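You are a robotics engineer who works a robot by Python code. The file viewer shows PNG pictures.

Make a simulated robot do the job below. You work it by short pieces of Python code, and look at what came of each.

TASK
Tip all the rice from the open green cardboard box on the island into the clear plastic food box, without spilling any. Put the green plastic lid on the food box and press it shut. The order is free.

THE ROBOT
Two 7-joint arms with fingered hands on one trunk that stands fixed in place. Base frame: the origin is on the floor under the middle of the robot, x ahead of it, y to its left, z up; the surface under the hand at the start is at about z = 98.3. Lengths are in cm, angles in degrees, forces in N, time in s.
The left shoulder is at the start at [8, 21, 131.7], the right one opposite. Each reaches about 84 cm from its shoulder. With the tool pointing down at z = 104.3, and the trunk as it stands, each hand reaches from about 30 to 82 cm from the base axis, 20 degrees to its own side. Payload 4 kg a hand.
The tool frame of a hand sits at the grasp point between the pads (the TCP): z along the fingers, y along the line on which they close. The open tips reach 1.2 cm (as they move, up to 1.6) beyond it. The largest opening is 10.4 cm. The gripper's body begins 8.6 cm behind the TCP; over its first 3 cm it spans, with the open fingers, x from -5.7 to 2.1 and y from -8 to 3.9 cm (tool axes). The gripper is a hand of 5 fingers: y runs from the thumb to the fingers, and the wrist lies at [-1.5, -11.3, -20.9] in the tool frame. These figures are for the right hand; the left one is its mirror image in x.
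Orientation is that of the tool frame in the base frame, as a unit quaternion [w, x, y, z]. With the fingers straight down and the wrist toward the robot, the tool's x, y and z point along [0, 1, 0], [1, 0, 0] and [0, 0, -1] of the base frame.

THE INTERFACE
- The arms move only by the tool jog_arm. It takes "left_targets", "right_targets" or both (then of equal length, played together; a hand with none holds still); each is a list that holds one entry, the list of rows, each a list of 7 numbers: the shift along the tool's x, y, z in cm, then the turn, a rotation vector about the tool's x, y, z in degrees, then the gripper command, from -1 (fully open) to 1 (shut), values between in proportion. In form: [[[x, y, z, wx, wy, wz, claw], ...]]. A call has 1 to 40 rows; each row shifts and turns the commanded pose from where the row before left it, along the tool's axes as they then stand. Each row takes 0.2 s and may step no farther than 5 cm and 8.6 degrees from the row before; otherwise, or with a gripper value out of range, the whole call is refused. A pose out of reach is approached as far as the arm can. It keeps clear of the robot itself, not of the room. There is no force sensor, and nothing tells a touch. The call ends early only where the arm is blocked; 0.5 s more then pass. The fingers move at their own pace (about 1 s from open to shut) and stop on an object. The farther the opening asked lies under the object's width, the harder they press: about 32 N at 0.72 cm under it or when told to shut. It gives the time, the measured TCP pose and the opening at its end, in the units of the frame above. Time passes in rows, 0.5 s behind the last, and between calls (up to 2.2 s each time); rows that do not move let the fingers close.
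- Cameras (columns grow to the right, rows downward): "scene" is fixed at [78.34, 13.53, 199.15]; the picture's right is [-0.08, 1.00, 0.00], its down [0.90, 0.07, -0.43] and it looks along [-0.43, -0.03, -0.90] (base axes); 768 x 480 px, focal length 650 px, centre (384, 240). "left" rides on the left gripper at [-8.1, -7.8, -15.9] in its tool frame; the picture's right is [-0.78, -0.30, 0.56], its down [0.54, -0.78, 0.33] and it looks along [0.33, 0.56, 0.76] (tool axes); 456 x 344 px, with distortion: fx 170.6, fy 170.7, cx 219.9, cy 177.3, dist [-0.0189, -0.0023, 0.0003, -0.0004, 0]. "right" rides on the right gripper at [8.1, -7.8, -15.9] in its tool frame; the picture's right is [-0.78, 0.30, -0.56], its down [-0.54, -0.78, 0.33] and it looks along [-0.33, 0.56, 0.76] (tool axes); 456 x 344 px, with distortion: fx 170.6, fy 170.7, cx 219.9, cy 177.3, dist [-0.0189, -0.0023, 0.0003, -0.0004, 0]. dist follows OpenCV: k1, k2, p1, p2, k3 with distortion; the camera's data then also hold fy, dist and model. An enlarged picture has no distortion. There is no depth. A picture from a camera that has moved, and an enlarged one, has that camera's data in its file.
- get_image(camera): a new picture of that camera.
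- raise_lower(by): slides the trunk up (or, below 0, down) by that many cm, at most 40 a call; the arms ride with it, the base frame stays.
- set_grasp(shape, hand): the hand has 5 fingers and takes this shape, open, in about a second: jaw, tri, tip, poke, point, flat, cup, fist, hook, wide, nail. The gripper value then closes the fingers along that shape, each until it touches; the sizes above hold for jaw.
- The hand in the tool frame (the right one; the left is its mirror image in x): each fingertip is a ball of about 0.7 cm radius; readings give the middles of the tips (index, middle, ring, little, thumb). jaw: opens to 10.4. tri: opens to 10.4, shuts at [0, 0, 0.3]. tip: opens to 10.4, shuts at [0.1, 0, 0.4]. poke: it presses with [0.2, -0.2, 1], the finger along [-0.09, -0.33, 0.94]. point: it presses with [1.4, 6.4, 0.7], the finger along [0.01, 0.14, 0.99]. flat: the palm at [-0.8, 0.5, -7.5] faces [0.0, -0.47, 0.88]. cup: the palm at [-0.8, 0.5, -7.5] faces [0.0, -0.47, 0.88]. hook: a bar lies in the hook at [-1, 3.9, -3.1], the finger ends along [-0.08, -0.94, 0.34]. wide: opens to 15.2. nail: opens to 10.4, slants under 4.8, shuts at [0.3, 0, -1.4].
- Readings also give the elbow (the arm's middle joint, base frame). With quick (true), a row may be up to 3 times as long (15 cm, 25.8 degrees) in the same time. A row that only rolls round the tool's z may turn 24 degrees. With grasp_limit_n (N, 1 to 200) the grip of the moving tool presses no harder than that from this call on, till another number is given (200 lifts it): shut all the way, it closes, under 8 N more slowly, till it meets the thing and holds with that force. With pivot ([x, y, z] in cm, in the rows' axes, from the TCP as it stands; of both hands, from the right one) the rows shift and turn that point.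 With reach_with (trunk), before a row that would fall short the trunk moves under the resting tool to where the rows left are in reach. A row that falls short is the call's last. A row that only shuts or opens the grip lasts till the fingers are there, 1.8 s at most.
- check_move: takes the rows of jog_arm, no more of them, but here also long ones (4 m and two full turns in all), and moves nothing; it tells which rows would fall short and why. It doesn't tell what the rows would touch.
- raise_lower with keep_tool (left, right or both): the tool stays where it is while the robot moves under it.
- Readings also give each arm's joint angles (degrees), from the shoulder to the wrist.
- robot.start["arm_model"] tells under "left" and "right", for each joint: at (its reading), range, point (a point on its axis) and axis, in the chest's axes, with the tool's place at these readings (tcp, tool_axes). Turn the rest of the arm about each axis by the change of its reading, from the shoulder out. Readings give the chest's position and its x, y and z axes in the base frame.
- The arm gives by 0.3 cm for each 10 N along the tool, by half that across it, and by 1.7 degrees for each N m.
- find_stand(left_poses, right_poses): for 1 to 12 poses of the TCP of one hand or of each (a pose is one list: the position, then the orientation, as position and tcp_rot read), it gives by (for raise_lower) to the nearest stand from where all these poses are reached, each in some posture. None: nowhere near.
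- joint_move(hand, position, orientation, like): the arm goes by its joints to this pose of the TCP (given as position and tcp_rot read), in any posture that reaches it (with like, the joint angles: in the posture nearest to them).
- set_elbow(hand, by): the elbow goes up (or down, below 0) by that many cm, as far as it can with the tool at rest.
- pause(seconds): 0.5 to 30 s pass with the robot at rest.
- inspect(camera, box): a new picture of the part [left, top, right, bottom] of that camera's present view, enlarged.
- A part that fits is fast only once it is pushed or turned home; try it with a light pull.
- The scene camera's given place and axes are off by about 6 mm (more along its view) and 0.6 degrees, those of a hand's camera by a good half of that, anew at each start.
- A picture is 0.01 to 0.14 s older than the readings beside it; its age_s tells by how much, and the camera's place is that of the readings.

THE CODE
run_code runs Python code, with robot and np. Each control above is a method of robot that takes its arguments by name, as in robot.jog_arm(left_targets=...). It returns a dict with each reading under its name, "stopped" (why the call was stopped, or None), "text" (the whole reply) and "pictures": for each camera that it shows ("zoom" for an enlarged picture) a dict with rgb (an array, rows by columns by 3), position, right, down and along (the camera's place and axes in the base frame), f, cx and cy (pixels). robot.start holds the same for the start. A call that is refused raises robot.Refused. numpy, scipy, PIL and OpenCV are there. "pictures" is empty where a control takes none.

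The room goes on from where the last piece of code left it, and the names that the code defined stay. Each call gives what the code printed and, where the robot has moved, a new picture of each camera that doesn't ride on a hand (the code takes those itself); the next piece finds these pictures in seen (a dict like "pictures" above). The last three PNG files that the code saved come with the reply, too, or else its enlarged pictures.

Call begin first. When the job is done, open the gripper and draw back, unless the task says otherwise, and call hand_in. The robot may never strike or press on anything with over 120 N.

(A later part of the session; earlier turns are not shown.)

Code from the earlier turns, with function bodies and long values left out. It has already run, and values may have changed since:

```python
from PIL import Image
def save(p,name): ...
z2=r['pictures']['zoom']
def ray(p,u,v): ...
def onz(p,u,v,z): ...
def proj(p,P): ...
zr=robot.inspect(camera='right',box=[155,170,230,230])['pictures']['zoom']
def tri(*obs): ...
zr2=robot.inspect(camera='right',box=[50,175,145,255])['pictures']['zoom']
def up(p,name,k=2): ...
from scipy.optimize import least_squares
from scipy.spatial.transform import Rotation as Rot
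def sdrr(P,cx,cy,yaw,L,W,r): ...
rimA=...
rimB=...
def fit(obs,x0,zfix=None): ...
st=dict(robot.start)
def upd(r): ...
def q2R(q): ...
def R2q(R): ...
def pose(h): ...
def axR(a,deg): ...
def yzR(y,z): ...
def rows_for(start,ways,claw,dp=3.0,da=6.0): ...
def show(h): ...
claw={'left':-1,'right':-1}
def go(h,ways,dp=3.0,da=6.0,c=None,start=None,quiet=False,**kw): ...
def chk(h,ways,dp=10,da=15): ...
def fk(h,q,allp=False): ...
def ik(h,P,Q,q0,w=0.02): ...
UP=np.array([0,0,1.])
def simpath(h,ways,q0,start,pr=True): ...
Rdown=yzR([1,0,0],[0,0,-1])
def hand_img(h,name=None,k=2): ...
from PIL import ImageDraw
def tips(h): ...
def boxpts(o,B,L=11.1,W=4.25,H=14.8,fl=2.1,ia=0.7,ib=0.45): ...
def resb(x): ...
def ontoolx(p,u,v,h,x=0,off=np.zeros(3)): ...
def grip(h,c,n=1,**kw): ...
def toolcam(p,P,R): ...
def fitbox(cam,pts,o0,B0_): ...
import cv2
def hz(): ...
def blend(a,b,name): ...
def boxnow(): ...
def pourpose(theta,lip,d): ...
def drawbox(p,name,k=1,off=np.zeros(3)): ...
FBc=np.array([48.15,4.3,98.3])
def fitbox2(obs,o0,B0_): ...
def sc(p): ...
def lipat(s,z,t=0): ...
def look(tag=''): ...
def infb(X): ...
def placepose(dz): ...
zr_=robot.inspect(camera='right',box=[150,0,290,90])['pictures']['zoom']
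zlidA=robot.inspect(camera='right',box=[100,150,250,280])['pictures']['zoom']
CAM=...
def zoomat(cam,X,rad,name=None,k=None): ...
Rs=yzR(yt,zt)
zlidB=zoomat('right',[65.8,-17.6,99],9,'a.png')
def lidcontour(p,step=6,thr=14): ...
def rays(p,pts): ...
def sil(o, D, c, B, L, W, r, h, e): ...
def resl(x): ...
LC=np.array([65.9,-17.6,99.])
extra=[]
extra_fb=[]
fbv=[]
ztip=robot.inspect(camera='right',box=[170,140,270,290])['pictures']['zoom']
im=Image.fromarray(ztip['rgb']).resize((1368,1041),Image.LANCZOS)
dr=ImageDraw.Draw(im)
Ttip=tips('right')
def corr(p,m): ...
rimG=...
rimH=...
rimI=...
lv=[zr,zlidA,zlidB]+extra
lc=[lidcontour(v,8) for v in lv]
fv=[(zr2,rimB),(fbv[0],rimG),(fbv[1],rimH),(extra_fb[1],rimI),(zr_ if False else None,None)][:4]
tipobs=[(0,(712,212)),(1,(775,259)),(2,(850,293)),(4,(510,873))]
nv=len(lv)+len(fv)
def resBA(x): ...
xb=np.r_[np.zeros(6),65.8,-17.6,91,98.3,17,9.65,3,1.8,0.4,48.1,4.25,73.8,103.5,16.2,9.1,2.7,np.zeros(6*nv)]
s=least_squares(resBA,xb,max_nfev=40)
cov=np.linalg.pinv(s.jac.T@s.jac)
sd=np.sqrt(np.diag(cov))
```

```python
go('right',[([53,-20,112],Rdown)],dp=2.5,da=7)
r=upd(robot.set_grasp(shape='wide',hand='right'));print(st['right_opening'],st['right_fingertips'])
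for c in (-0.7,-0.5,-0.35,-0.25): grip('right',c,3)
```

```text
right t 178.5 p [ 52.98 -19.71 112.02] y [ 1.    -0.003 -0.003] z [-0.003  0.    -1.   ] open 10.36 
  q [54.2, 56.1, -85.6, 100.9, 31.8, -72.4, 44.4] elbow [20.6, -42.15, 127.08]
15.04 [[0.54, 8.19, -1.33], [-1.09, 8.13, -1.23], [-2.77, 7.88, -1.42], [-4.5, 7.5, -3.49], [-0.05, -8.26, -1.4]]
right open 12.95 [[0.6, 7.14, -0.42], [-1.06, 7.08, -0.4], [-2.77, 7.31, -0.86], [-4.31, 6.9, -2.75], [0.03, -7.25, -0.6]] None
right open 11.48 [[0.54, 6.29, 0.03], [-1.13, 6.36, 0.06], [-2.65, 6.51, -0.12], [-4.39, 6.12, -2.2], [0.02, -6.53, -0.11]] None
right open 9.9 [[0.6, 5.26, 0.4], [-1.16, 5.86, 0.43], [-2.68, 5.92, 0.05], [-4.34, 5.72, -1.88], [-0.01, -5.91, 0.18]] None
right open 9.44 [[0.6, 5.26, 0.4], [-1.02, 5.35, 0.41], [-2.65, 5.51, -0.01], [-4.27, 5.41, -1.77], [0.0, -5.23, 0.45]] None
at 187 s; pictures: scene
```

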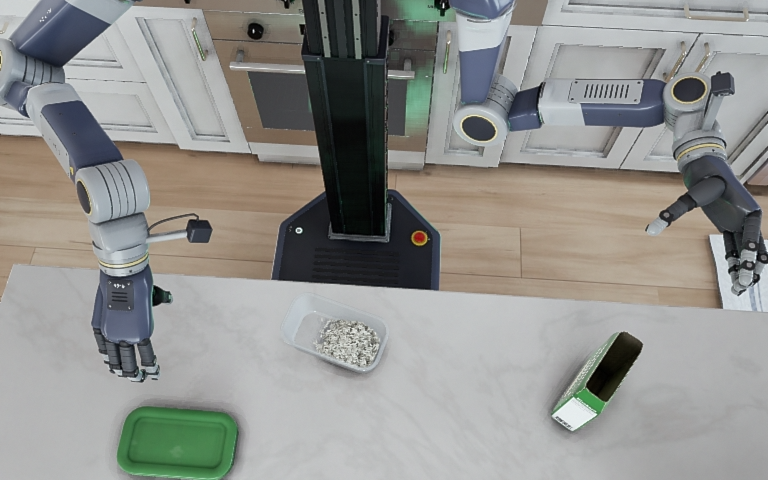

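```python
go('right',[([50,-20,104],Rdown),([50,-20,101.2],Rdown)],dp=1.5)
def stepdown(h,dz,n,stop=0.3,c=None):
    zs_=[];z0=pose(h)[0][2];base=[]
    for i in range(1,n+1):
        P,R=pose(h)
        r=upd(robot.jog_arm(**{h+'_targets':[[[*(R.T@np.array([0,0,-dz])).tolist(),0,0,0,float(claw[h])]]]}))
        P,R=pose(h);lag=P[2]-(z0-i*dz)
        print(i,'cmd',round(z0-i*dz,2),P,'lag',round(lag,2),'z-ax',R[:,2].round(3),'tips z',[t[2] for t in st[h+'_fingertips']],st[h+'_opening'],r['stopped'])
        if lag>stop or r['stopped']: break
stepdown('right',0.2,11,0.33)
```

```text
right t 190.7 p [ 49.87 -20.13 101.03] y [ 1.     0.003 -0.003] z [-0.003 -0.003 -1.   ] open 9.38 
  q [64.7, 44.2, -100.9, 95.6, 18.2, -58.1, 44.8] elbow [15.15, -40.85, 122.81]
1 cmd 100.83 [ 50.04 -20.19 100.96] lag 0.13 z-ax [ 0.  0. -1.] tips z [0.38, 0.48, -0.01, -1.77, 0.27] 9.38 None
2 cmd 100.63 [ 50.03 -20.16 100.88] lag 0.25 z-ax [ 0.  0. -1.] tips z [0.38, 0.48, -0.01, -1.77, 0.27] 9.38 None
3 cmd 100.43 [ 50.06 -20.22 100.61] lag 0.18 z-ax [ 0.  0. -1.] tips z [0.38, 0.48, -0.01, -1.77, 0.27] 9.38 None
4 cmd 100.23 [ 50.1  -20.31 100.45] lag 0.22 z-ax [ 0.  0. -1.] tips z [0.38, 0.48, -0.01, -1.77, 0.27] 9.38 None
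5 cmd 100.03 [ 50.16 -20.18 100.1 ] lag 0.07 z-ax [-0.003 -0.    -1.   ] tips z [0.38, 0.48, -0.01, -1.77, 0.27] 9.38 None
6 cmd 99.83 [ 50.06 -20.26  99.92] lag 0.09 z-ax [ 0.  0. -1.] tips z [0.38, 0.48, -0.01, -1.77, 0.27] 9.38 None
7 cmd 99.63 [ 50.07 -20.3   99.82] lag 0.19 z-ax [ 0.  0. -1.] tips z [0.38, 0.48, -0.01, -1.77, 0.27] 9.38 None
8 cmd 99.43 [ 49.98 -20.29  99.62] lag 0.19 z-ax [ 0.  0. -1.] tips z [0.38, 0.48, -0.01, -1.77, 0.27] 9.38 None
9 cmd 99.23 [ 49.99 -20.32  99.56] lag 0.33 z-ax [ 0.  0. -1.] tips z [0.38, 0.48, -0.01, -1.77, 0.27] 9.37 None
10 cmd 99.03 [ 50.02 -20.32  99.52] lag 0.49 z-ax [ 0.004 -0.001 -1.   ] tips z [0.38, 0.48, -0.01, -1.77, 0.27] 9.34 None
at 200 s; pictures: scene
```

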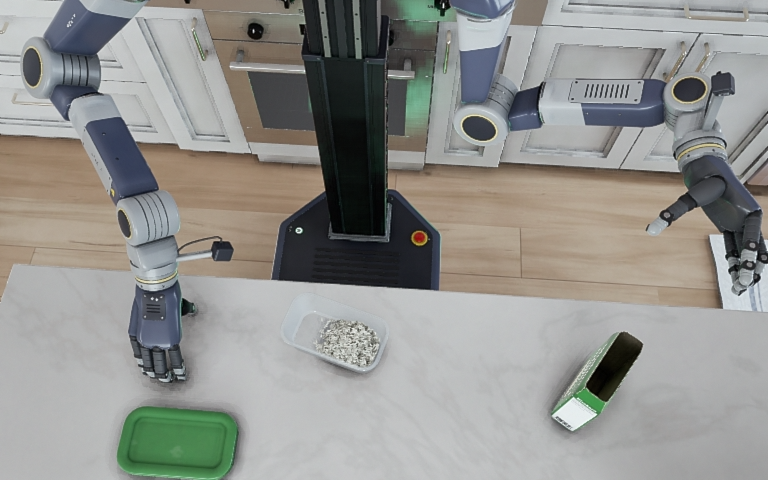

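```python
go('right',[([50,-20,106],Rdown)],dp=1.5)
ZT=98.35
def resBA2(x,use=None):
    m=x[:6];L=x[6:15];F=x[15:22];fs=x[22];N=x[23:].reshape(-1,6);r=[]
    def cc(v,mm):
        q=corr(v,mm);q['f']=v['f']*(1+fs);return q
    for i,(v,c) in enumerate(zip(lv,lc)):
        o,D=rays(cc(v,m+N[i]),c); r.append(sil(o,D,np.array([L[0],L[1],L[3]]),axR(UP,L[2]),*L[4:9])/0.1)
    for j,(v,c) in enumerate(fv):
        o,D=rays(cc(v,m+N[len(lv)+j]),c); r.append(sil(o,D,np.array([F[0],F[1],F[3]-0.3]),axR(UP,F[2]),F[4],F[5],F[6],0.3,0.15)/0.06)
    q=cc(ztip,m)
    for k,uv in tipobs:
        o,dd=ray(q,uv[0]/3,uv[1]/3);X=Ttip[k]-o;r.append((X-dd*(X@dd))/0.12)
    pri=np.r_[m[:3]/0.35,m[3:]/0.35,(N[:,:3]/0.08).ravel(),(N[:,3:]/0.2).ravel(),(L[3]-ZT)/ZS,fs/FS]
    a=np.concatenate(r); a=np.sign(a)*np.sqrt(2*(np.sqrt(1+a*a)-1))
    return np.r_[a,pri]
for ZS,FS in [(0.05,0.0001),(0.05,0.02),(1,0.02)]:
    xb=np.r_[np.zeros(6),65.8,-17.6,91,98.3,17,9.65,3,1.8,0.4,48.1,4.25,73.8,103.5,16.2,9.1,2.7,0,np.zeros(6*nv)]
    s=least_squares(resBA2,xb,max_nfev=30)
    print('cost',round(s.cost,1),'mount',s.x[:6].round(2),'fs',s.x[22].round(4));print('lid',s.x[6:15].round(2));print('fb',s.x[15:22].round(2));print(s.x[23:].reshape(-1,6).round(2)[[0,2,7,10]])
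```

```text
right t 203.9 p [ 50.12 -20.29 105.72] y [ 1.    -0.003 -0.003] z [-0.003 -0.003 -1.   ] open 9.35 
  q [62.8, 48.2, -96.4, 101.3, 22.6, -65.1, 45.2] elbow [16.57, -41.87, 124.01]
cost 137.6 mount [ 0.24 -0.2   0.04  0.01  0.23  1.15] fs -0.0
lid [ 65.98 -17.86  90.08  98.46  17.03   9.74   3.01   1.31  -0.06]
fb [ 48.36   4.18  72.69 104.3   16.2    8.97   2.65]
[[ 0.04 -0.01  0.    0.05  0.12  0.19]
 [ 0.22  0.07 -0.14 -0.44  0.63  0.79]
 [ 0.01  0.05  0.02 -0.19  0.14 -0.17]
 [-0.12  0.04  0.08 -0.32 -0.08 -0.47]]
cost 137.6 mount [ 0.24 -0.21  0.05  0.01  0.24  1.15] fs -0.0016
lid [ 65.97 -17.86  90.07  98.46  17.06   9.75   3.02   1.31  -0.06]
fb [ 48.35   4.19  72.69 104.31  16.21   8.97   2.65]
[[ 0.04 -0.01  0.01  0.05  0.12  0.19]
 [ 0.23  0.07 -0.14 -0.44  0.63  0.79]
 [ 0.01  0.05  0.02 -0.18  0.15 -0.18]
 [-0.12  0.04  0.07 -0.33 -0.08 -0.46]]
cost 121.1 mount [ 0.25 -0.26 -0.29 -0.03  0.27  1.15] fs 0.0083
lid [ 65.8  -17.82  90.05  99.19  16.89   9.67   3.01   1.53   0.41]
fb [ 48.33   4.2   72.63 104.42  16.19   8.98   2.65]
[[ 0.05 -0.01  0.05  0.02  0.2   0.18]
 [ 0.05  0.   -0.09 -0.24  0.1   0.88]
 [ 0.01  0.05  0.   -0.22  0.09 -0.16]
 [-0.12  0.03  0.1  -0.27 -0.04 -0.45]]
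at 204 s; pictures: scene
```

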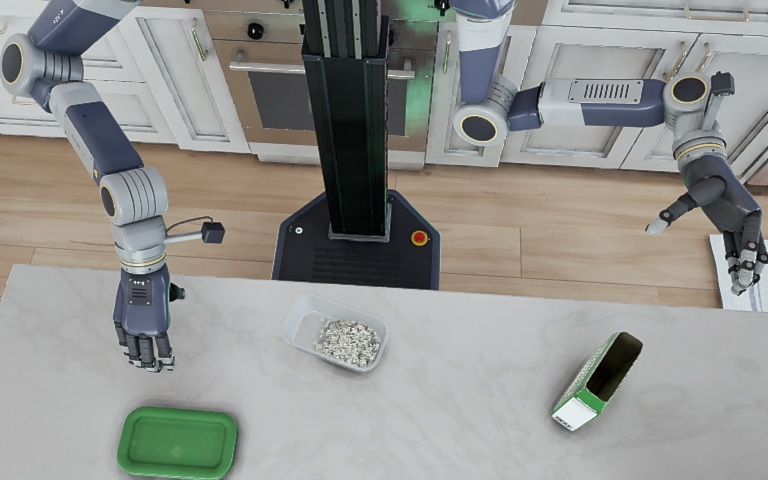

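```python
Rv=yzR([np.cos(np.radians(-85)),np.sin(np.radians(-85)),0],[np.cos(np.radians(5)),np.sin(np.radians(5)),0])
Pv=np.array([43,27,114.])
print(Rv.round(2),'cam',Pv+Rv@CAM['left'][0],'wrist',Pv+Rv@np.array([1.5,-11.3,-20.9]))
P,R=pose('left')
Rmid=axR(UP,-20)@Rdown
ways=[(np.array([46,34,128.]),Rmid),(np.array([44,27,124.]),Rv),(Pv,Rv)]
simpath('left',ways,st['left_joint angles'],pose('left'));chk('left',ways,10,15)
```

```text
[[-0.    0.09  1.  ]
 [ 0.   -1.    0.09]
 [ 1.    0.    0.  ]] cam [ 26.48068951  33.38454234 105.9       ] wrist [ 21.19467092  36.43544507 115.5       ]
[ 46.  34. 128.] q [  49.   49.  -20.  104.   48. -114.  -17.] err 0.0 elb [ 22.  37. 123.] wr [ 36.  39. 149.]
[ 44.  27. 124.] q [  67.  -10.  -17.  117.   85.  -84. -162.] err 0.0 elb [  5.  15. 115.] wr [ 22.  36. 125.]
[ 43.  27. 114.] q [  23.  -15.   20.  106.   90.  -76. -172.] err 2.07 elb [ -0.  17. 115.] wr [ 22.  37. 118.]
18 rows
left hand would fall short: row 18 (row 18: joint 7 at its end (1 is at the shoulder); short by 5.0 cm and 0.0 degrees; another posture of the arm reaches the last pose; with reach_with the robot looks for a place from which the rows are in reach)
left fingertips at the last pose, as now bent (base frame): [[44.0, 21.3, 113.5], [44.1, 21.2, 115.2], [43.7, 21.0, 116.9], [41.8, 21.2, 118.4], [42.8, 32.9, 114.1]]
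at 206 s; pictures: scene
```

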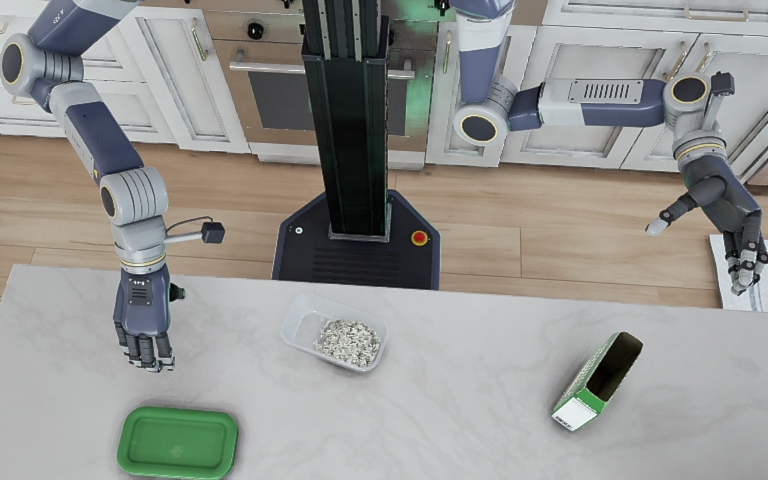

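```python
ha=Rv@np.array([0,0.6,0.8])
Rv2=axR(ha,-35)@Rv
Wv=np.array([23,38,113.]); Pv2=Wv-Rv2@np.array([1.5,-11.3,-20.9])
print(Rv2.round(2),Pv2,'cam',Pv2+Rv2@CAM['left'][0],Rv2@CAM['left'][1])
ways=[(np.array([46,34,128.]),Rmid),(Pv2+[0,0,12],Rv2),(Pv2,Rv2)]
simpath('left',ways,st['left_joint angles'],pose('left'));chk('left',ways,10,15)
```

```text
[[ 0.3   0.16  0.94]
 [ 0.49 -0.87 -0.  ]
 [ 0.82  0.46 -0.34]] [ 44.01686113  27.2963435  109.76375441] cam [ 25.3596199   30.24213069 105.02142509] [ 0.90508978 -0.33211327  0.26573156]
[ 46.  34. 128.] q [  49.   49.  -20.  104.   48. -114.  -17.] err 0.0 elb [ 22.  37. 123.] wr [ 36.  39. 149.]
[ 44.   27.3 121.8] q [  63.   -7.  -13.  114.   86.  -83. -128.] err 0.0 elb [  5.  16. 114.] wr [ 23.  38. 125.]
[ 44.   27.3 109.8] q [  64.  -11.  -12.   94.   89.  -84. -152.] err 0.0 elb [  4.  14. 115.] wr [ 23.  38. 113.]
16 rows
every row is in reach
left fingertips at the last pose, as now bent (base frame): [[45.3, 21.9, 111.9], [45.9, 22.7, 113.3], [46.1, 23.4, 114.9], [44.7, 24.4, 116.6], [43.3, 32.4, 107.1]]
at 209 s; pictures: scene
```

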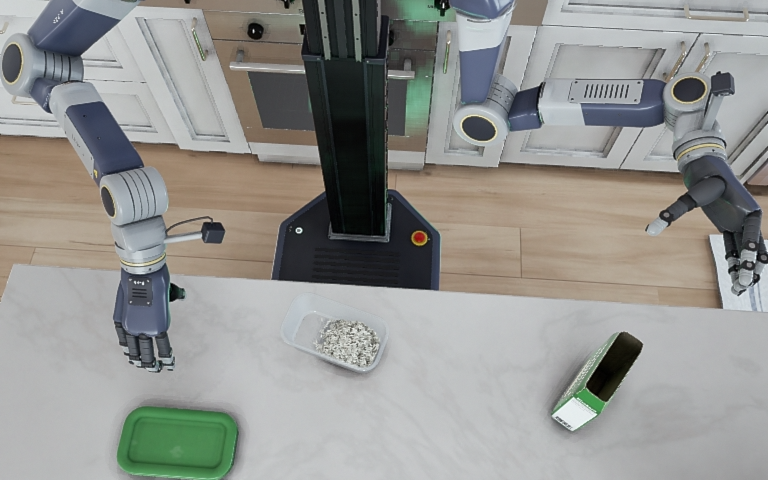

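```python
go('left',ways,dp=2.5,da=6)
pl=hand_img('left','l.png')
def level(z,name,k=2,crop=None):
    # rotate picture so that the base z axis points up
    a=np.degrees(np.arctan2(UP@z['right'],-UP@z['down']))
    im=Image.fromarray(z['rgb']).resize((z['rgb'].shape[1]*k,z['rgb'].shape[0]*k),Image.LANCZOS).rotate(a,Image.BICUBIC,expand=True); im.save(name)
def rect(z,X,halfw,halfh,name,ppc=45):
    # re-project onto the upright plane through X that faces the camera
    o=np.array(z['position']);n=np.array(X)-o;n[2]=0;n/=np.linalg.norm(n);e=np.cross(n,UP)
    W,H=int(2*halfw*ppc),int(2*halfh*ppc)
    uu,vv=np.meshgrid((np.arange(W)-W/2+.5)/ppc,(H/2-np.arange(H)-.5)/ppc)
    Q=np.array(X)+uu[...,None]*e+vv[...,None]*UP-o
    mx=z['cx']+z['f']*(Q@z['right'])/(Q@z['along'])-.5;my=z['cy']+z['f']*(Q@z['down'])/(Q@z['along'])-.5
    im=cv2.remap(z['rgb'],mx.astype(np.float32),my.astype(np.float32),cv2.INTER_CUBIC)
    if name: Image.fromarray(im).save(name)
    return im
zL=zoomat('left',LC,8); rect(zL,LC,11,5,'a.png')
zF=zoomat('left',FBc+[0,0,3],8); rect(zF,FBc+[0,0,3],11,6,'b.png')
```

```text
left t 219.5 p [ 44.41  27.22 109.92] y [ 0.166 -0.872  0.46 ] z [ 0.938 -0.004 -0.346] open 9.65 
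  q [80.6, -11.5, -26.0, 93.6, 85.5, -86.5, -151.7] elbow [5.92, 13.39, 114.91]
at 223 s; pictures: scene, l.png, a.png, b.png
```

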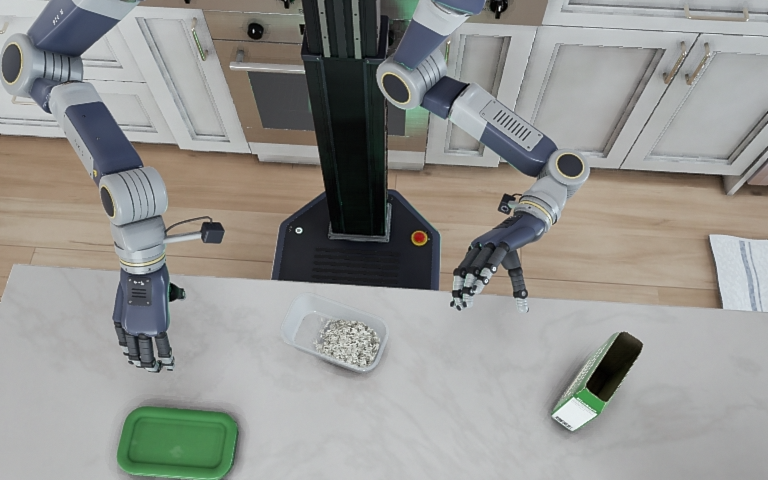

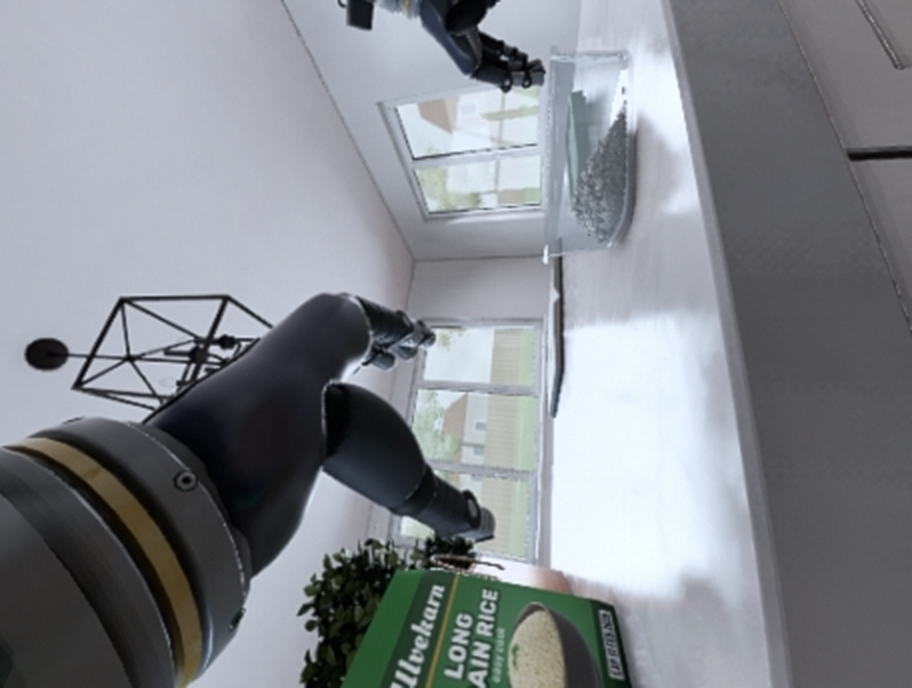

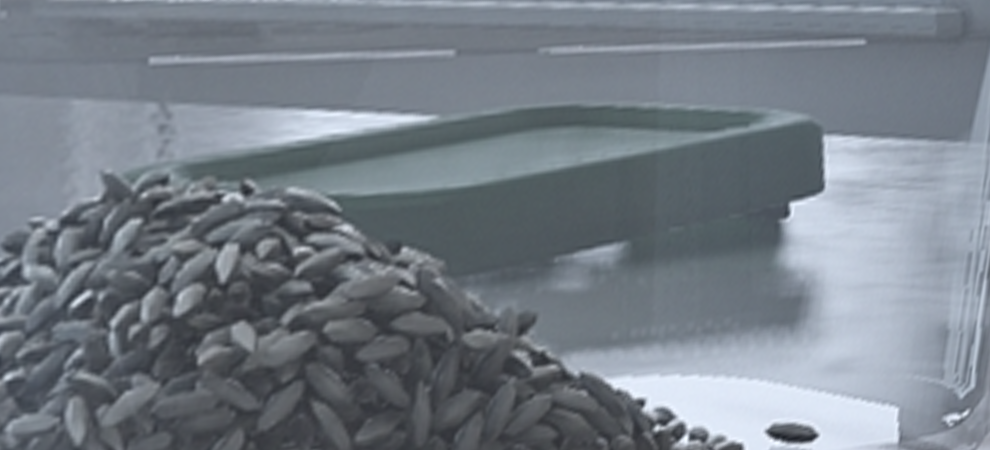

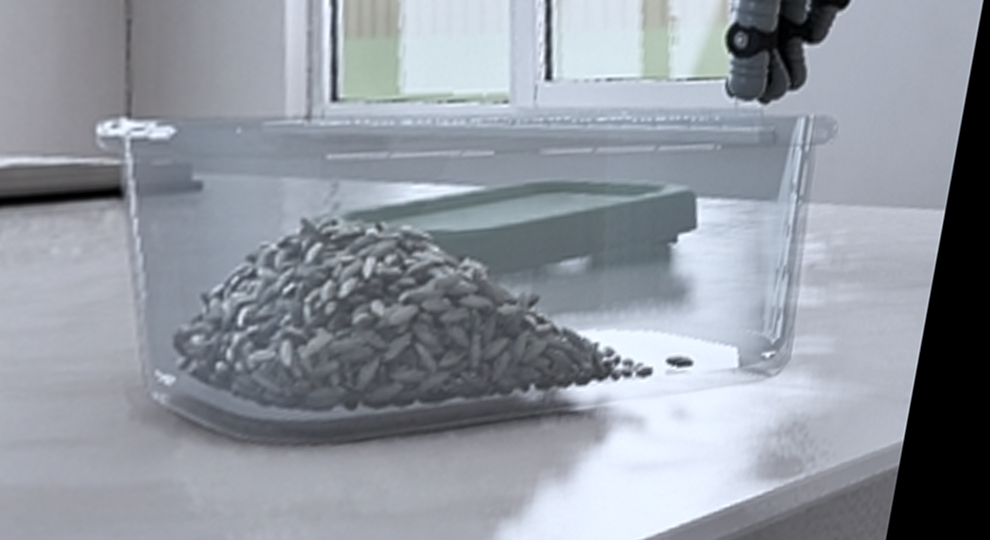

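```python
MR=s.x[:6].copy();LID=s.x[6:15].copy();FB=s.x[15:22].copy()
grip('right',-0.6,3)
Pl=np.array([65.85,-17.8,100.2])
go('right',[([55,-19,108],Rdown),(Pl+[0,0,7],Rdown),(Pl+[0,0,2.5],Rdown)],dp=2)
zq=robot.inspect(camera='right',box=[130,130,300,300])['pictures']['zoom']; up(zq,'a.png')
zs=robot.inspect(camera='scene',box=[60,350,270,480])['pictures']['zoom']; save(zs,'b.png')
def fitlid(obs,c,B,free=6):
    def res(x):
        Bx=Rot.from_rotvec(np.radians(x[3:6])).as_matrix()@B
        r=np.concatenate([sil(*rays(v,ct),c+x[:3],Bx,*LID[4:9]) for v,ct in obs])/0.06
        r=np.sign(r)*np.sqrt(2*(np.sqrt(1+r*r)-1))
        return np.r_[r,x/np.array(free)]
    s=least_squares(res,np.zeros(6));return c+s.x[:3],Rot.from_rotvec(np.radians(s.x[3:6])).as_matrix()@B,s.x.round(2),np.median(abs(s.fun)).round(2)
q=corr(zq,MR); print(fitlid([(q,lidcontour(q))],np.array([65.8,-17.8,99.19]),axR(UP,90),[1,1,.01,.01,.01,3]))
```

```text
right open 12.27 [[0.58, 6.69, -0.26], [-1.11, 6.82, -0.11], [-2.72, 6.87, -0.49], [-4.28, 6.47, -2.48], [-0.01, -6.79, -0.46]] None
right t 229.4 p [ 65.7  -17.69 102.76] y [ 1.    -0.003 -0.003] z [-0.003 -0.003 -1.   ] open 12.27 
  q [29.5, 57.6, -79.9, 59.0, 34.6, -50.3, 39.0] elbow [28.65, -35.05, 127.52]
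(array([ 65.46931043, -17.91119032,  99.17875802]), array([[-0.00923239, -0.99995738,  0.00001718],
       [ 0.99995738, -0.00923239,  0.00001126],
       [-0.0000111 ,  0.00001729,  1.        ]]), array([-0.33, -0.11, -0.01, -0.  ,  0.  ,  0.53]), np.float64(0.64))
at 231 s; pictures: scene, a.png, b.png
```

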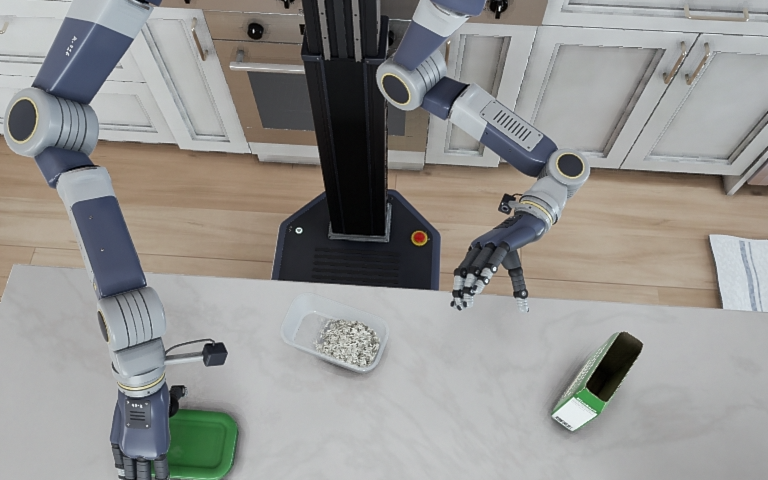

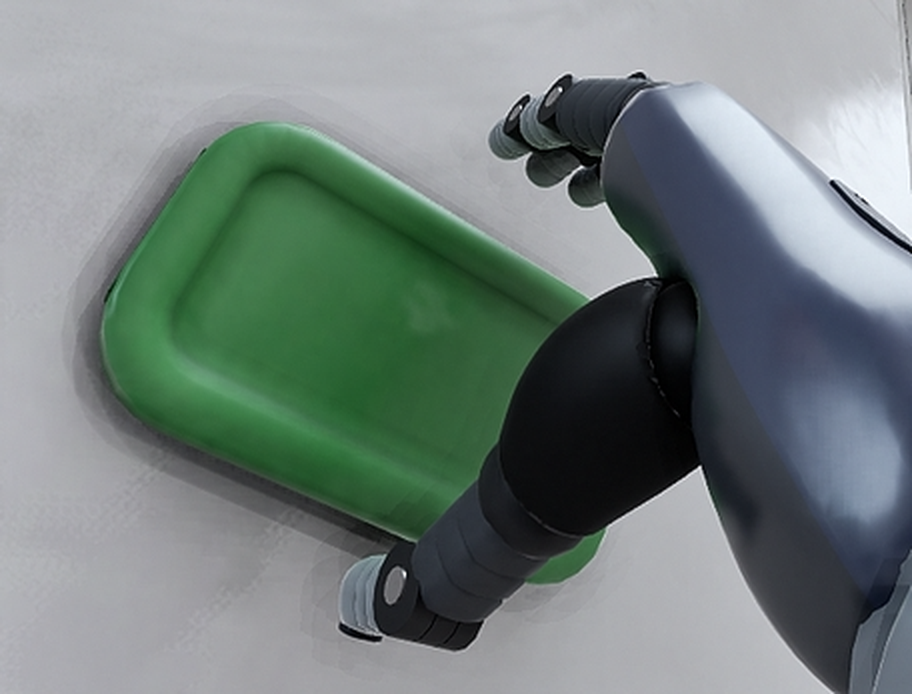

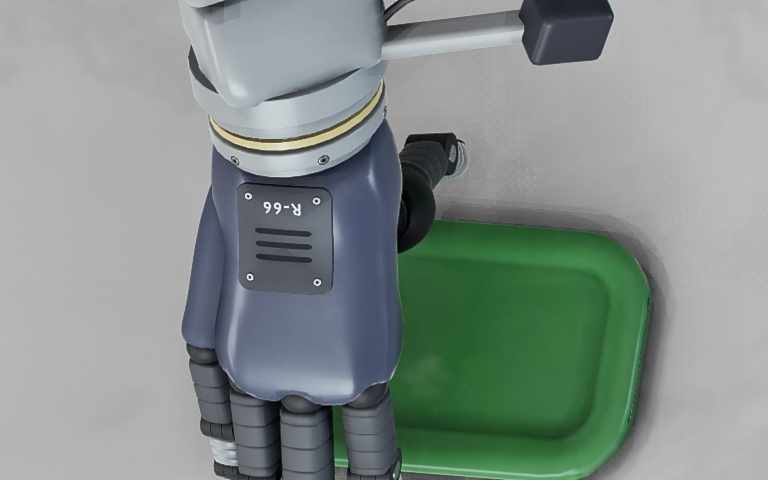

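```python
go('right',[([65.65,-17.85,100.15],Rdown)],dp=0.7)
grip('right',-0.4,3,grasp_limit_n=12)
grip('right',-0.17,5,grasp_limit_n=12)
show('right')
zq0=robot.inspect(camera='right',box=[130,130,300,300])['pictures']['zoom']; up(zq0,'a.png')
Pq0,Rq0=pose('right')
zL=zoomat('left',LC,8); rect(zL,LC+[0,0,1],11,5,'b.png')
```

```text
right t 234.2 p [ 65.68 -17.57 100.11] y [1.    0.003 0.001] z [ 0.001  0.007 -1.   ] open 12.27 
  q [28.5, 55.2, -79.9, 55.5, 33.5, -46.2, 38.3] elbow [28.6, -34.37, 126.27]
right open 10.56 [[0.62, 6.0, 0.22], [-1.13, 5.97, 0.3], [-2.68, 6.1, -0.2], [-4.28, 5.72, -1.95], [-0.03, -6.06, 0.14]] None
right open 9.23 [[0.67, 5.41, 0.38], [-1.1, 5.44, 0.4], [-2.65, 5.32, 0.06], [-4.26, 4.65, -1.45], [0.06, -5.48, 0.27]] None
right t 237.8 p [ 65.76 -17.6  100.23] y [ 1.     0.004 -0.001] z [-0.001  0.007 -1.   ] open 9.23 
  q [28.4, 55.3, -79.9, 55.4, 33.7, -46.3, 38.2] elbow [28.47, -34.52, 126.41]
at 240 s; pictures: scene, a.png, b.png
```

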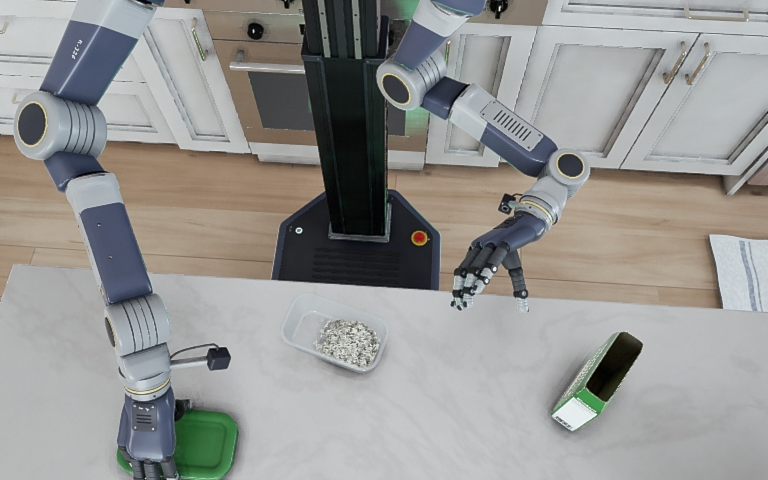

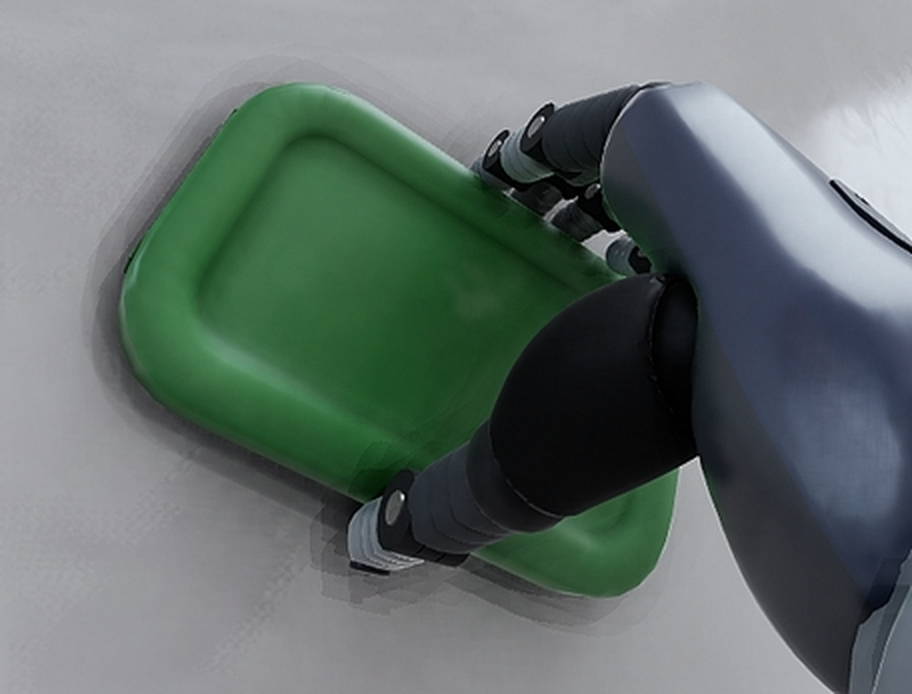

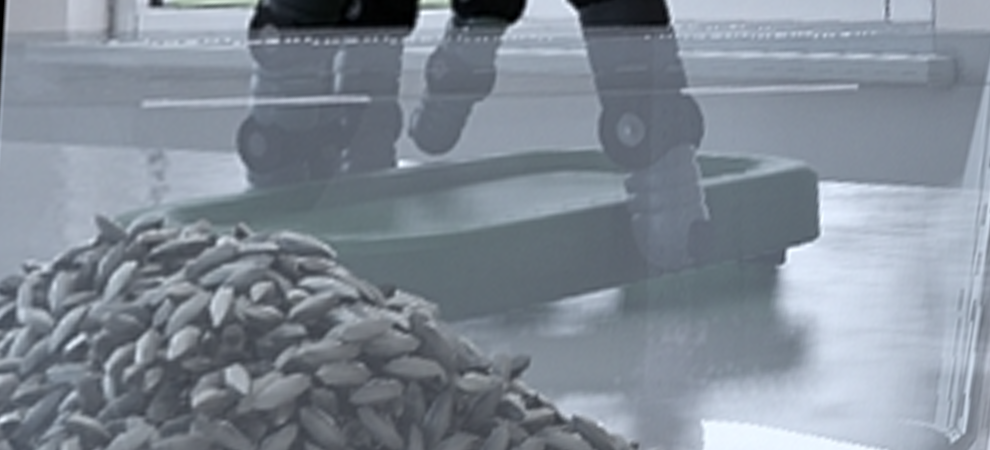

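```python
go('right',[(Pq0+[0,0,2],Rdown)],dp=0.5,quiet=True)
go('right',[(Pq0+[0,0,11],Rdown)],dp=1.2)
def rz(): return robot.inspect(camera='right',box=[130,130,300,300])['pictures']['zoom']
zq1=rz(); blend(zq0,zq1,'a.png'); print(st['right_fingertips'])
zL=zoomat('left',pose('right')[0],8); rect(zL,pose('right')[0],11,5,'b.png')
```

```text
right t 245.3 p [ 65.86 -17.46 111.33] y [1.    0.001 0.001] z [ 0.001 -0.001 -1.   ] open 9.33 
  q [31.4, 64.5, -76.6, 68.0, 39.3, -61.3, 38.2] elbow [29.83, -36.87, 130.5]
[[0.48, 5.41, 0.44], [-1.1, 5.44, 0.4], [-2.65, 5.32, 0.06], [-4.2, 4.8, -1.38], [-0.02, -5.66, 0.32]]
at 247 s; pictures: scene, a.png, b.png
```

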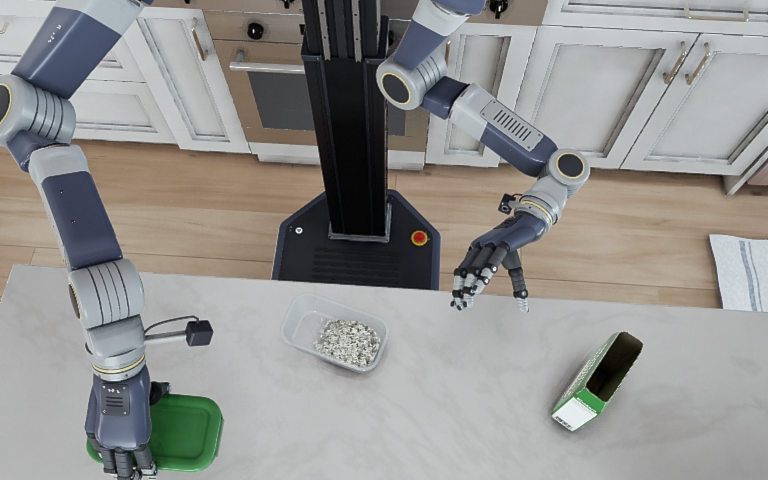

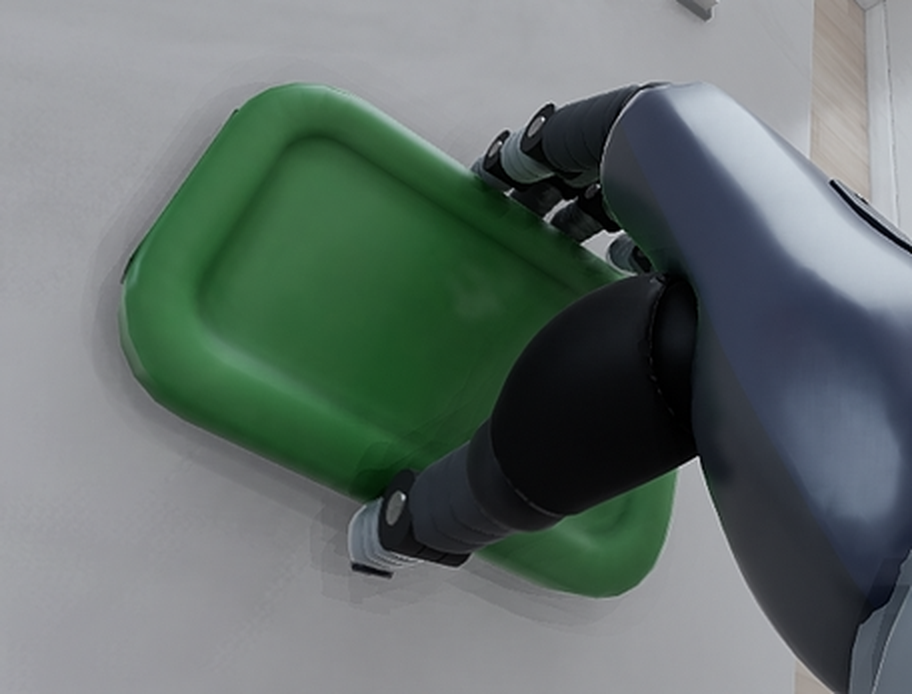

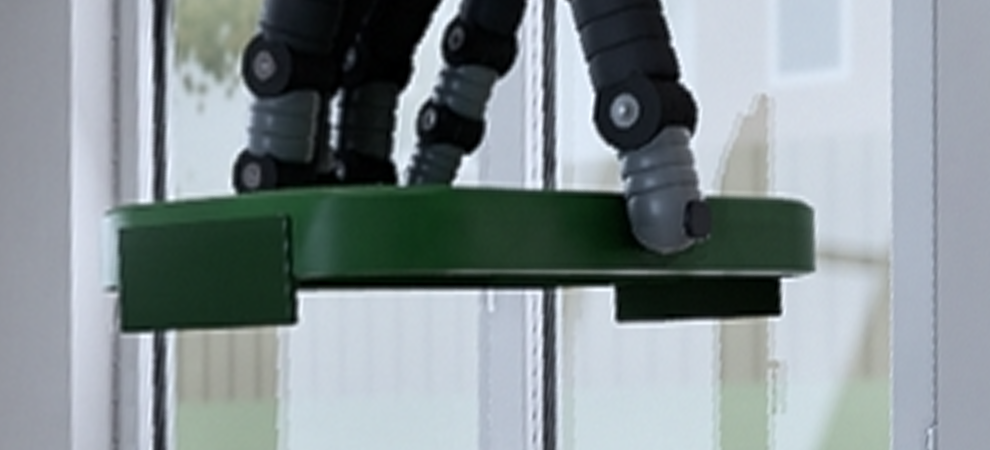

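```python
P,R=pose('right'); q=corr(zq1,MR)
cl,Bl,dx,e=fitlid([(q,lidcontour(q))],P+[-0.1,-0.3,-1.0],axR(UP,90),[1,1,.15,1,1,3]);print(cl-P,dx,e)
lt,Lt=R.T@(cl-P),R.T@Bl;print(lt,Lt)
zsF=robot.inspect(camera='scene',box=[260,270,410,390])['pictures']['zoom']
def lidpose(c,yaw,z):
    B=axR(UP,yaw);R=B@Lt.T;return np.array([c[0],c[1],z])-R@lt,R
FC=np.array([48.3,4.2]);FY=73.0;ZR=104.5
go('right',[lidpose(FC,FY,ZR+6),lidpose(FC,FY,ZR+2.5)],dp=1.5,da=2)
def look2(z=104.5):
    zq=rz(); up(zq,'a.png')
    zs=robot.inspect(camera='scene',box=[260,270,410,390])['pictures']['zoom']; save(zs,'b.png')
    zL=zoomat('left',[48.2,4.2,z-1],8); rect(zL,[48.2,4.2,z-1],11,6,'c.png')
    return zq,zs,zL
zq2,zs2,zL2=look2()
```

```text
[-0.22601156 -0.19431655 -1.21819232] [-0.13  0.11 -0.22 -0.47  1.7   0.32] 0.44
[-0.19227389 -0.22800656  1.21814467] [[ 0.99996862 -0.00414263  0.00675193]
 [-0.00435054 -0.99950762  0.03107394]
 [ 0.00661988 -0.03110234 -0.99949428]]
right t 254.5 p [ 48.49   4.41 108.27] y [ 0.955 -0.296  0.03 ] z [ 0.031 -0.002 -1.   ] open 9.33 
  q [0.5, 54.3, -80.9, 83.5, 14.6, -96.3, 92.9] elbow [32.46, -22.98, 125.8]
at 257 s; pictures: scene, a.png, b.png, c.png
```

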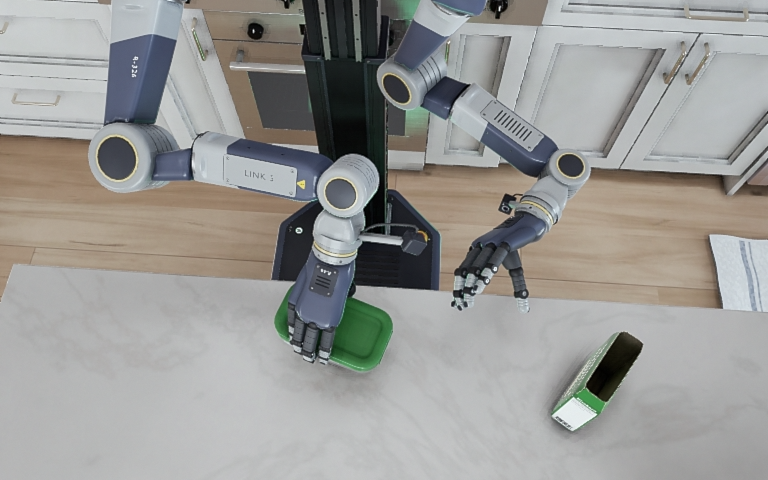

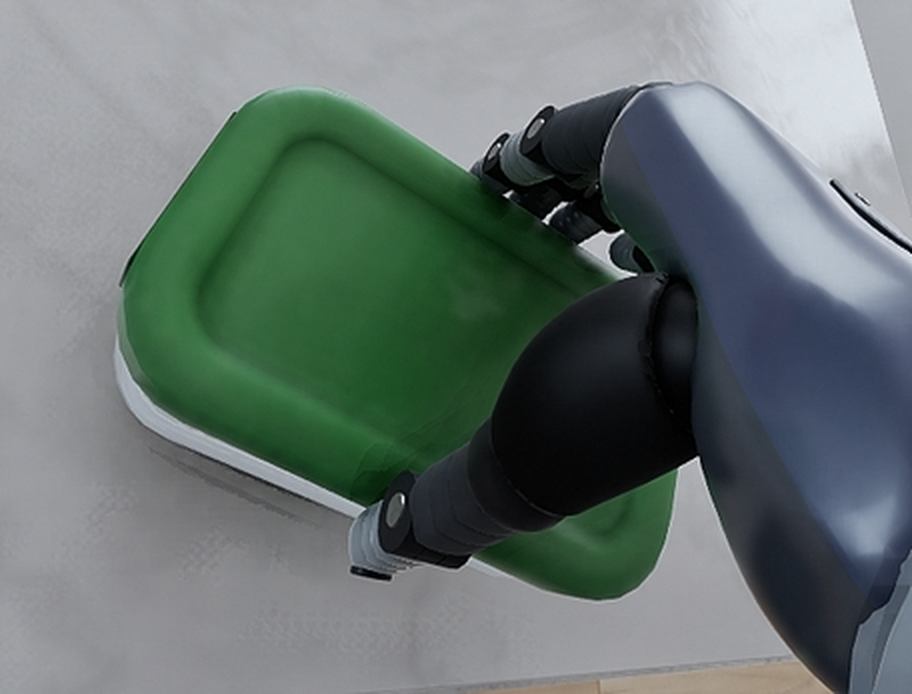

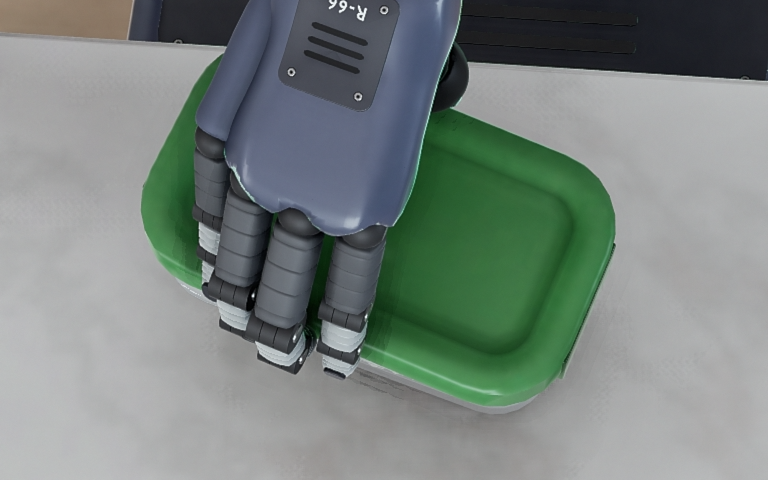

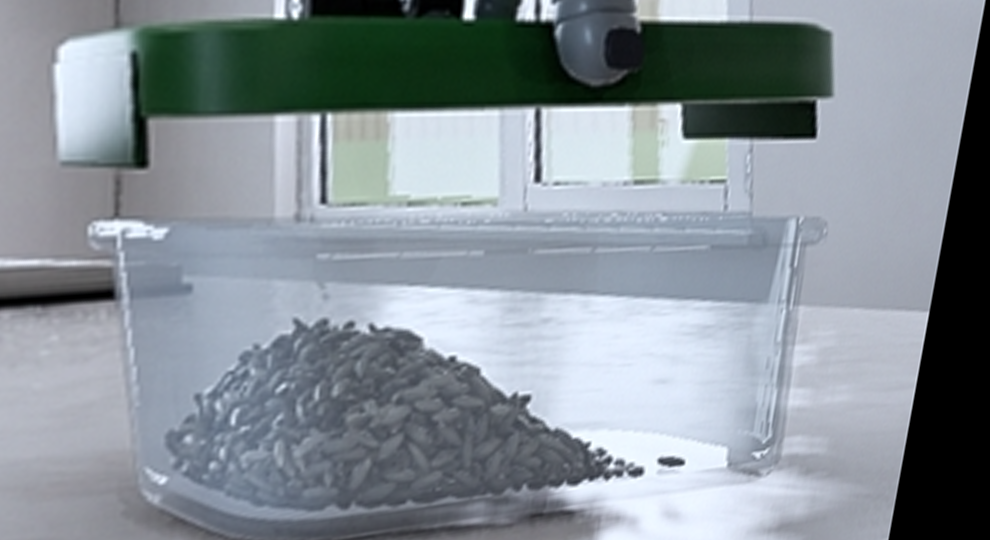

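```python
def rrpts(L,W,r,n=7):
    a=np.radians(np.linspace(0,90,n));out=[]
    for k,(sx,sy) in enumerate([(1,1),(-1,1),(-1,-1),(1,-1)]):
        b=a+k*np.pi/2; out.append(np.c_[sx*(L/2-r)+r*np.cos(b),sy*(W/2-r)+r*np.sin(b)])
    return np.vstack(out)
def solid(L,W,r,h,e,eb=0):
    lv_=[(eb-eb*np.sin(a),eb*(1-np.cos(a))) for a in np.radians([0,45,90])]+[(h-e+e*np.sin(a),e*(1-np.cos(a))) for a in np.radians([0,30,60,90])]
    return np.vstack([np.c_[rrpts(L-2*i,W-2*i,r-i),np.full(28,z)] for z,i in lv_])
from scipy.spatial import ConvexHull
def projN(p,X):
    q=X-np.array(p['position']);w=q@p['along'];return np.c_[p['cx']+p['f']*(q@p['right'])/w,p['cy']+p['f']*(q@p['down'])/w],w.mean()
def hres(p,X,pts):
    uv,w=projN(p,X);E=ConvexHull(uv).equations
    return (pts@E[:,:2].T+E[:,2]).max(1)*w/p['f']
def unrect(z,X,halfw,halfh,pts,ppc=45):
    o=np.array(z['position']);n=np.array(X)-o;n[2]=0;n/=np.linalg.norm(n);e=np.cross(n,UP);pts=np.array(pts,float)
    Q=np.array(X)+np.outer(pts[:,0]/ppc-halfw,e)+np.outer(halfh-pts[:,1]/ppc,UP);return projN(z,Q)[0]
XR=[48.2,4.2,103.5]
lidL=unrect(zL2,XR,11,6,[(140,26),(200,20),(280,17),(400,19),(700,21),(790,23),(825,28),(833,45),(833,90),(825,97),(680,101),(500,106),(350,113),(200,117),(155,117),(70,40)])
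rimL=unrect(zL2,XR,11,6,[(87,232),(828,231),(120,219),(400,218),(750,215)])
rimS=np.array(rimA,float)  # on z2 (same scene camera)
rimR=np.array([(115,345),(117,380),(135,415),(170,440),(250,476),(340,513),(490,573)])/2
im=Image.fromarray(zsF['rgb']);dr=ImageDraw.Draw(im)
for u,v in rimS:
    X=onz(z2,u,v,104.4);u,v=proj(zsF,X);dr.ellipse([u-1.5,v-1.5,u+1.5,v+1.5],fill='red')
im.save('a.png')
LS=solid(16.97,9.7,3.0,1.55,0.35); RS=solid(16.2,8.97,2.65,0.5,0.22,0.22)
def shift(p,t): q=dict(p);q['position']=np.array(p['position'])+t;return q
def relfit(zq,zs,zL,lidL,rimL,rimR,c0,B0_):
    cq=lidcontour(zq);cs=lidcontour(zs);qr=corr(zq,MR)
    def res(x):
        B=Rot.from_rotvec(np.radians(x[3:6])).as_matrix()@B0_;XL=c0+x[:3]+LS@B.T
        XF=np.array([FC[0],FC[1],ZR-0.5])+RS@axR(UP,FY+x[15]).T
        S1,S2,Lc,Rc=shift(sc(z2),x[6:9]),shift(sc(zs),x[6:9]),shift(zL,x[9:12]),shift(qr,x[12:15])
        r=[hres(S1,XF,rimS)/0.05,hres(S2,XL,cs)/0.1,hres(Lc,XF,rimL)/0.03,hres(Lc,XL,lidL)/0.04,hres(Rc,XL,cq)/0.1]
        if rimR is not None: r.append(hres(Rc,XF,rimR)/0.04)
        r=np.concatenate(r);r=np.sign(r)*np.sqrt(2*(np.sqrt(1+r*r)-1))
        return np.r_[r,x[6:12]/0.5,x[12:15]/0.2,x[15]/1]
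    s=least_squares(res,np.zeros(16),diff_step=None,x_scale=1.0)
    sd=np.sqrt(np.diag(np.linalg.pinv(s.jac.T@s.jac)))
    print('x',s.x.round(2),'\nsd',sd.round(2),'med',np.median(abs(s.fun)).round(2))
    c=c0+s.x[:3];B=Rot.from_rotvec(np.radians(s.x[3:6])).as_matrix()@B0_
    BF=axR(UP,FY+s.x[15]);print('lid in rim frame',(BF.T@(c-[FC[0],FC[1],ZR])).round(2),'rot',np.degrees(Rot.from_matrix(BF.T@B).as_rotvec()).round(2))
    return c,B,BF
P,R=pose('right')
cN,BN,BF=relfit(zq2,zs2,zL2,lidL,rimL,rimR,P+R@lt,R@Lt)
```

```text
x [ 0.28 -0.05  0.09 -3.04 -0.13 -1.69  0.01 -0.31  0.46 -0.63  0.06 -0.09  0.35  0.05 -0.05  0.66] 
sd [0.03 0.02 0.03 0.12 0.18 0.32 0.06 0.02 0.17 0.07 0.08 0.02 0.03 0.02 0.07 0.22] med 0.28
lid in rim frame [ 0.11 -0.21  2.63] rot [-0.96  2.84 -2.35]
at 257 s; pictures: a.png
```

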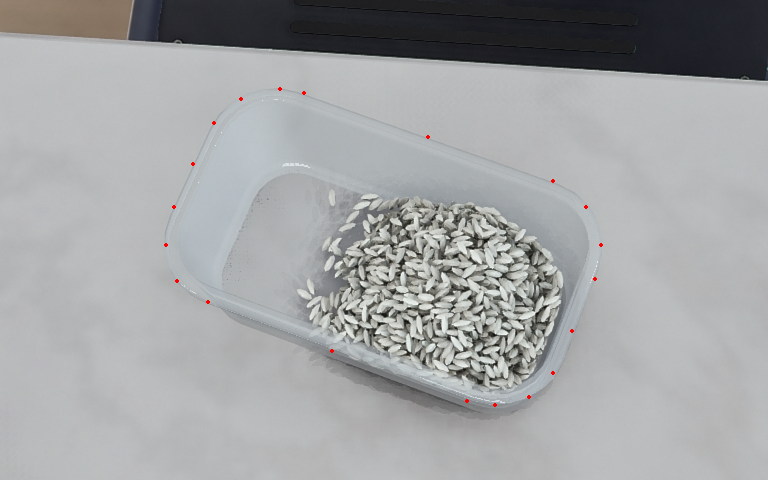

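```python
FY=73.6
P,R=pose('right'); lt,Lt=R.T@(cN-P),R.T@BN
def jogto(h,P1,R1,n=None,dp=0.4,da=0.8):
    return go(h,[(P1,R1)],dp=dp,da=da)
jogto('right',*lidpose(FC,FY,ZR+2.4))
jogto('right',*lidpose(FC,FY,ZR+1.4))
zq3,zs3,zL3=look2()
```

```text
right t 260.6 p [ 48.18   4.41 107.92] y [ 0.964 -0.265  0.014] z [ 0.028  0.049 -0.998] open 9.33 
  q [4.2, 52.6, -81.9, 86.6, 14.0, -93.1, 92.0] elbow [31.8, -24.77, 125.03]
right t 262.0 p [ 48.38   4.27 107.28] y [ 0.967 -0.256  0.01 ] z [ 0.026  0.058 -0.998] open 9.34 
  q [5.0, 51.7, -82.4, 86.1, 13.5, -91.2, 91.6] elbow [30.9, -24.85, 124.89]
at 265 s; pictures: scene, a.png, b.png, c.png
```

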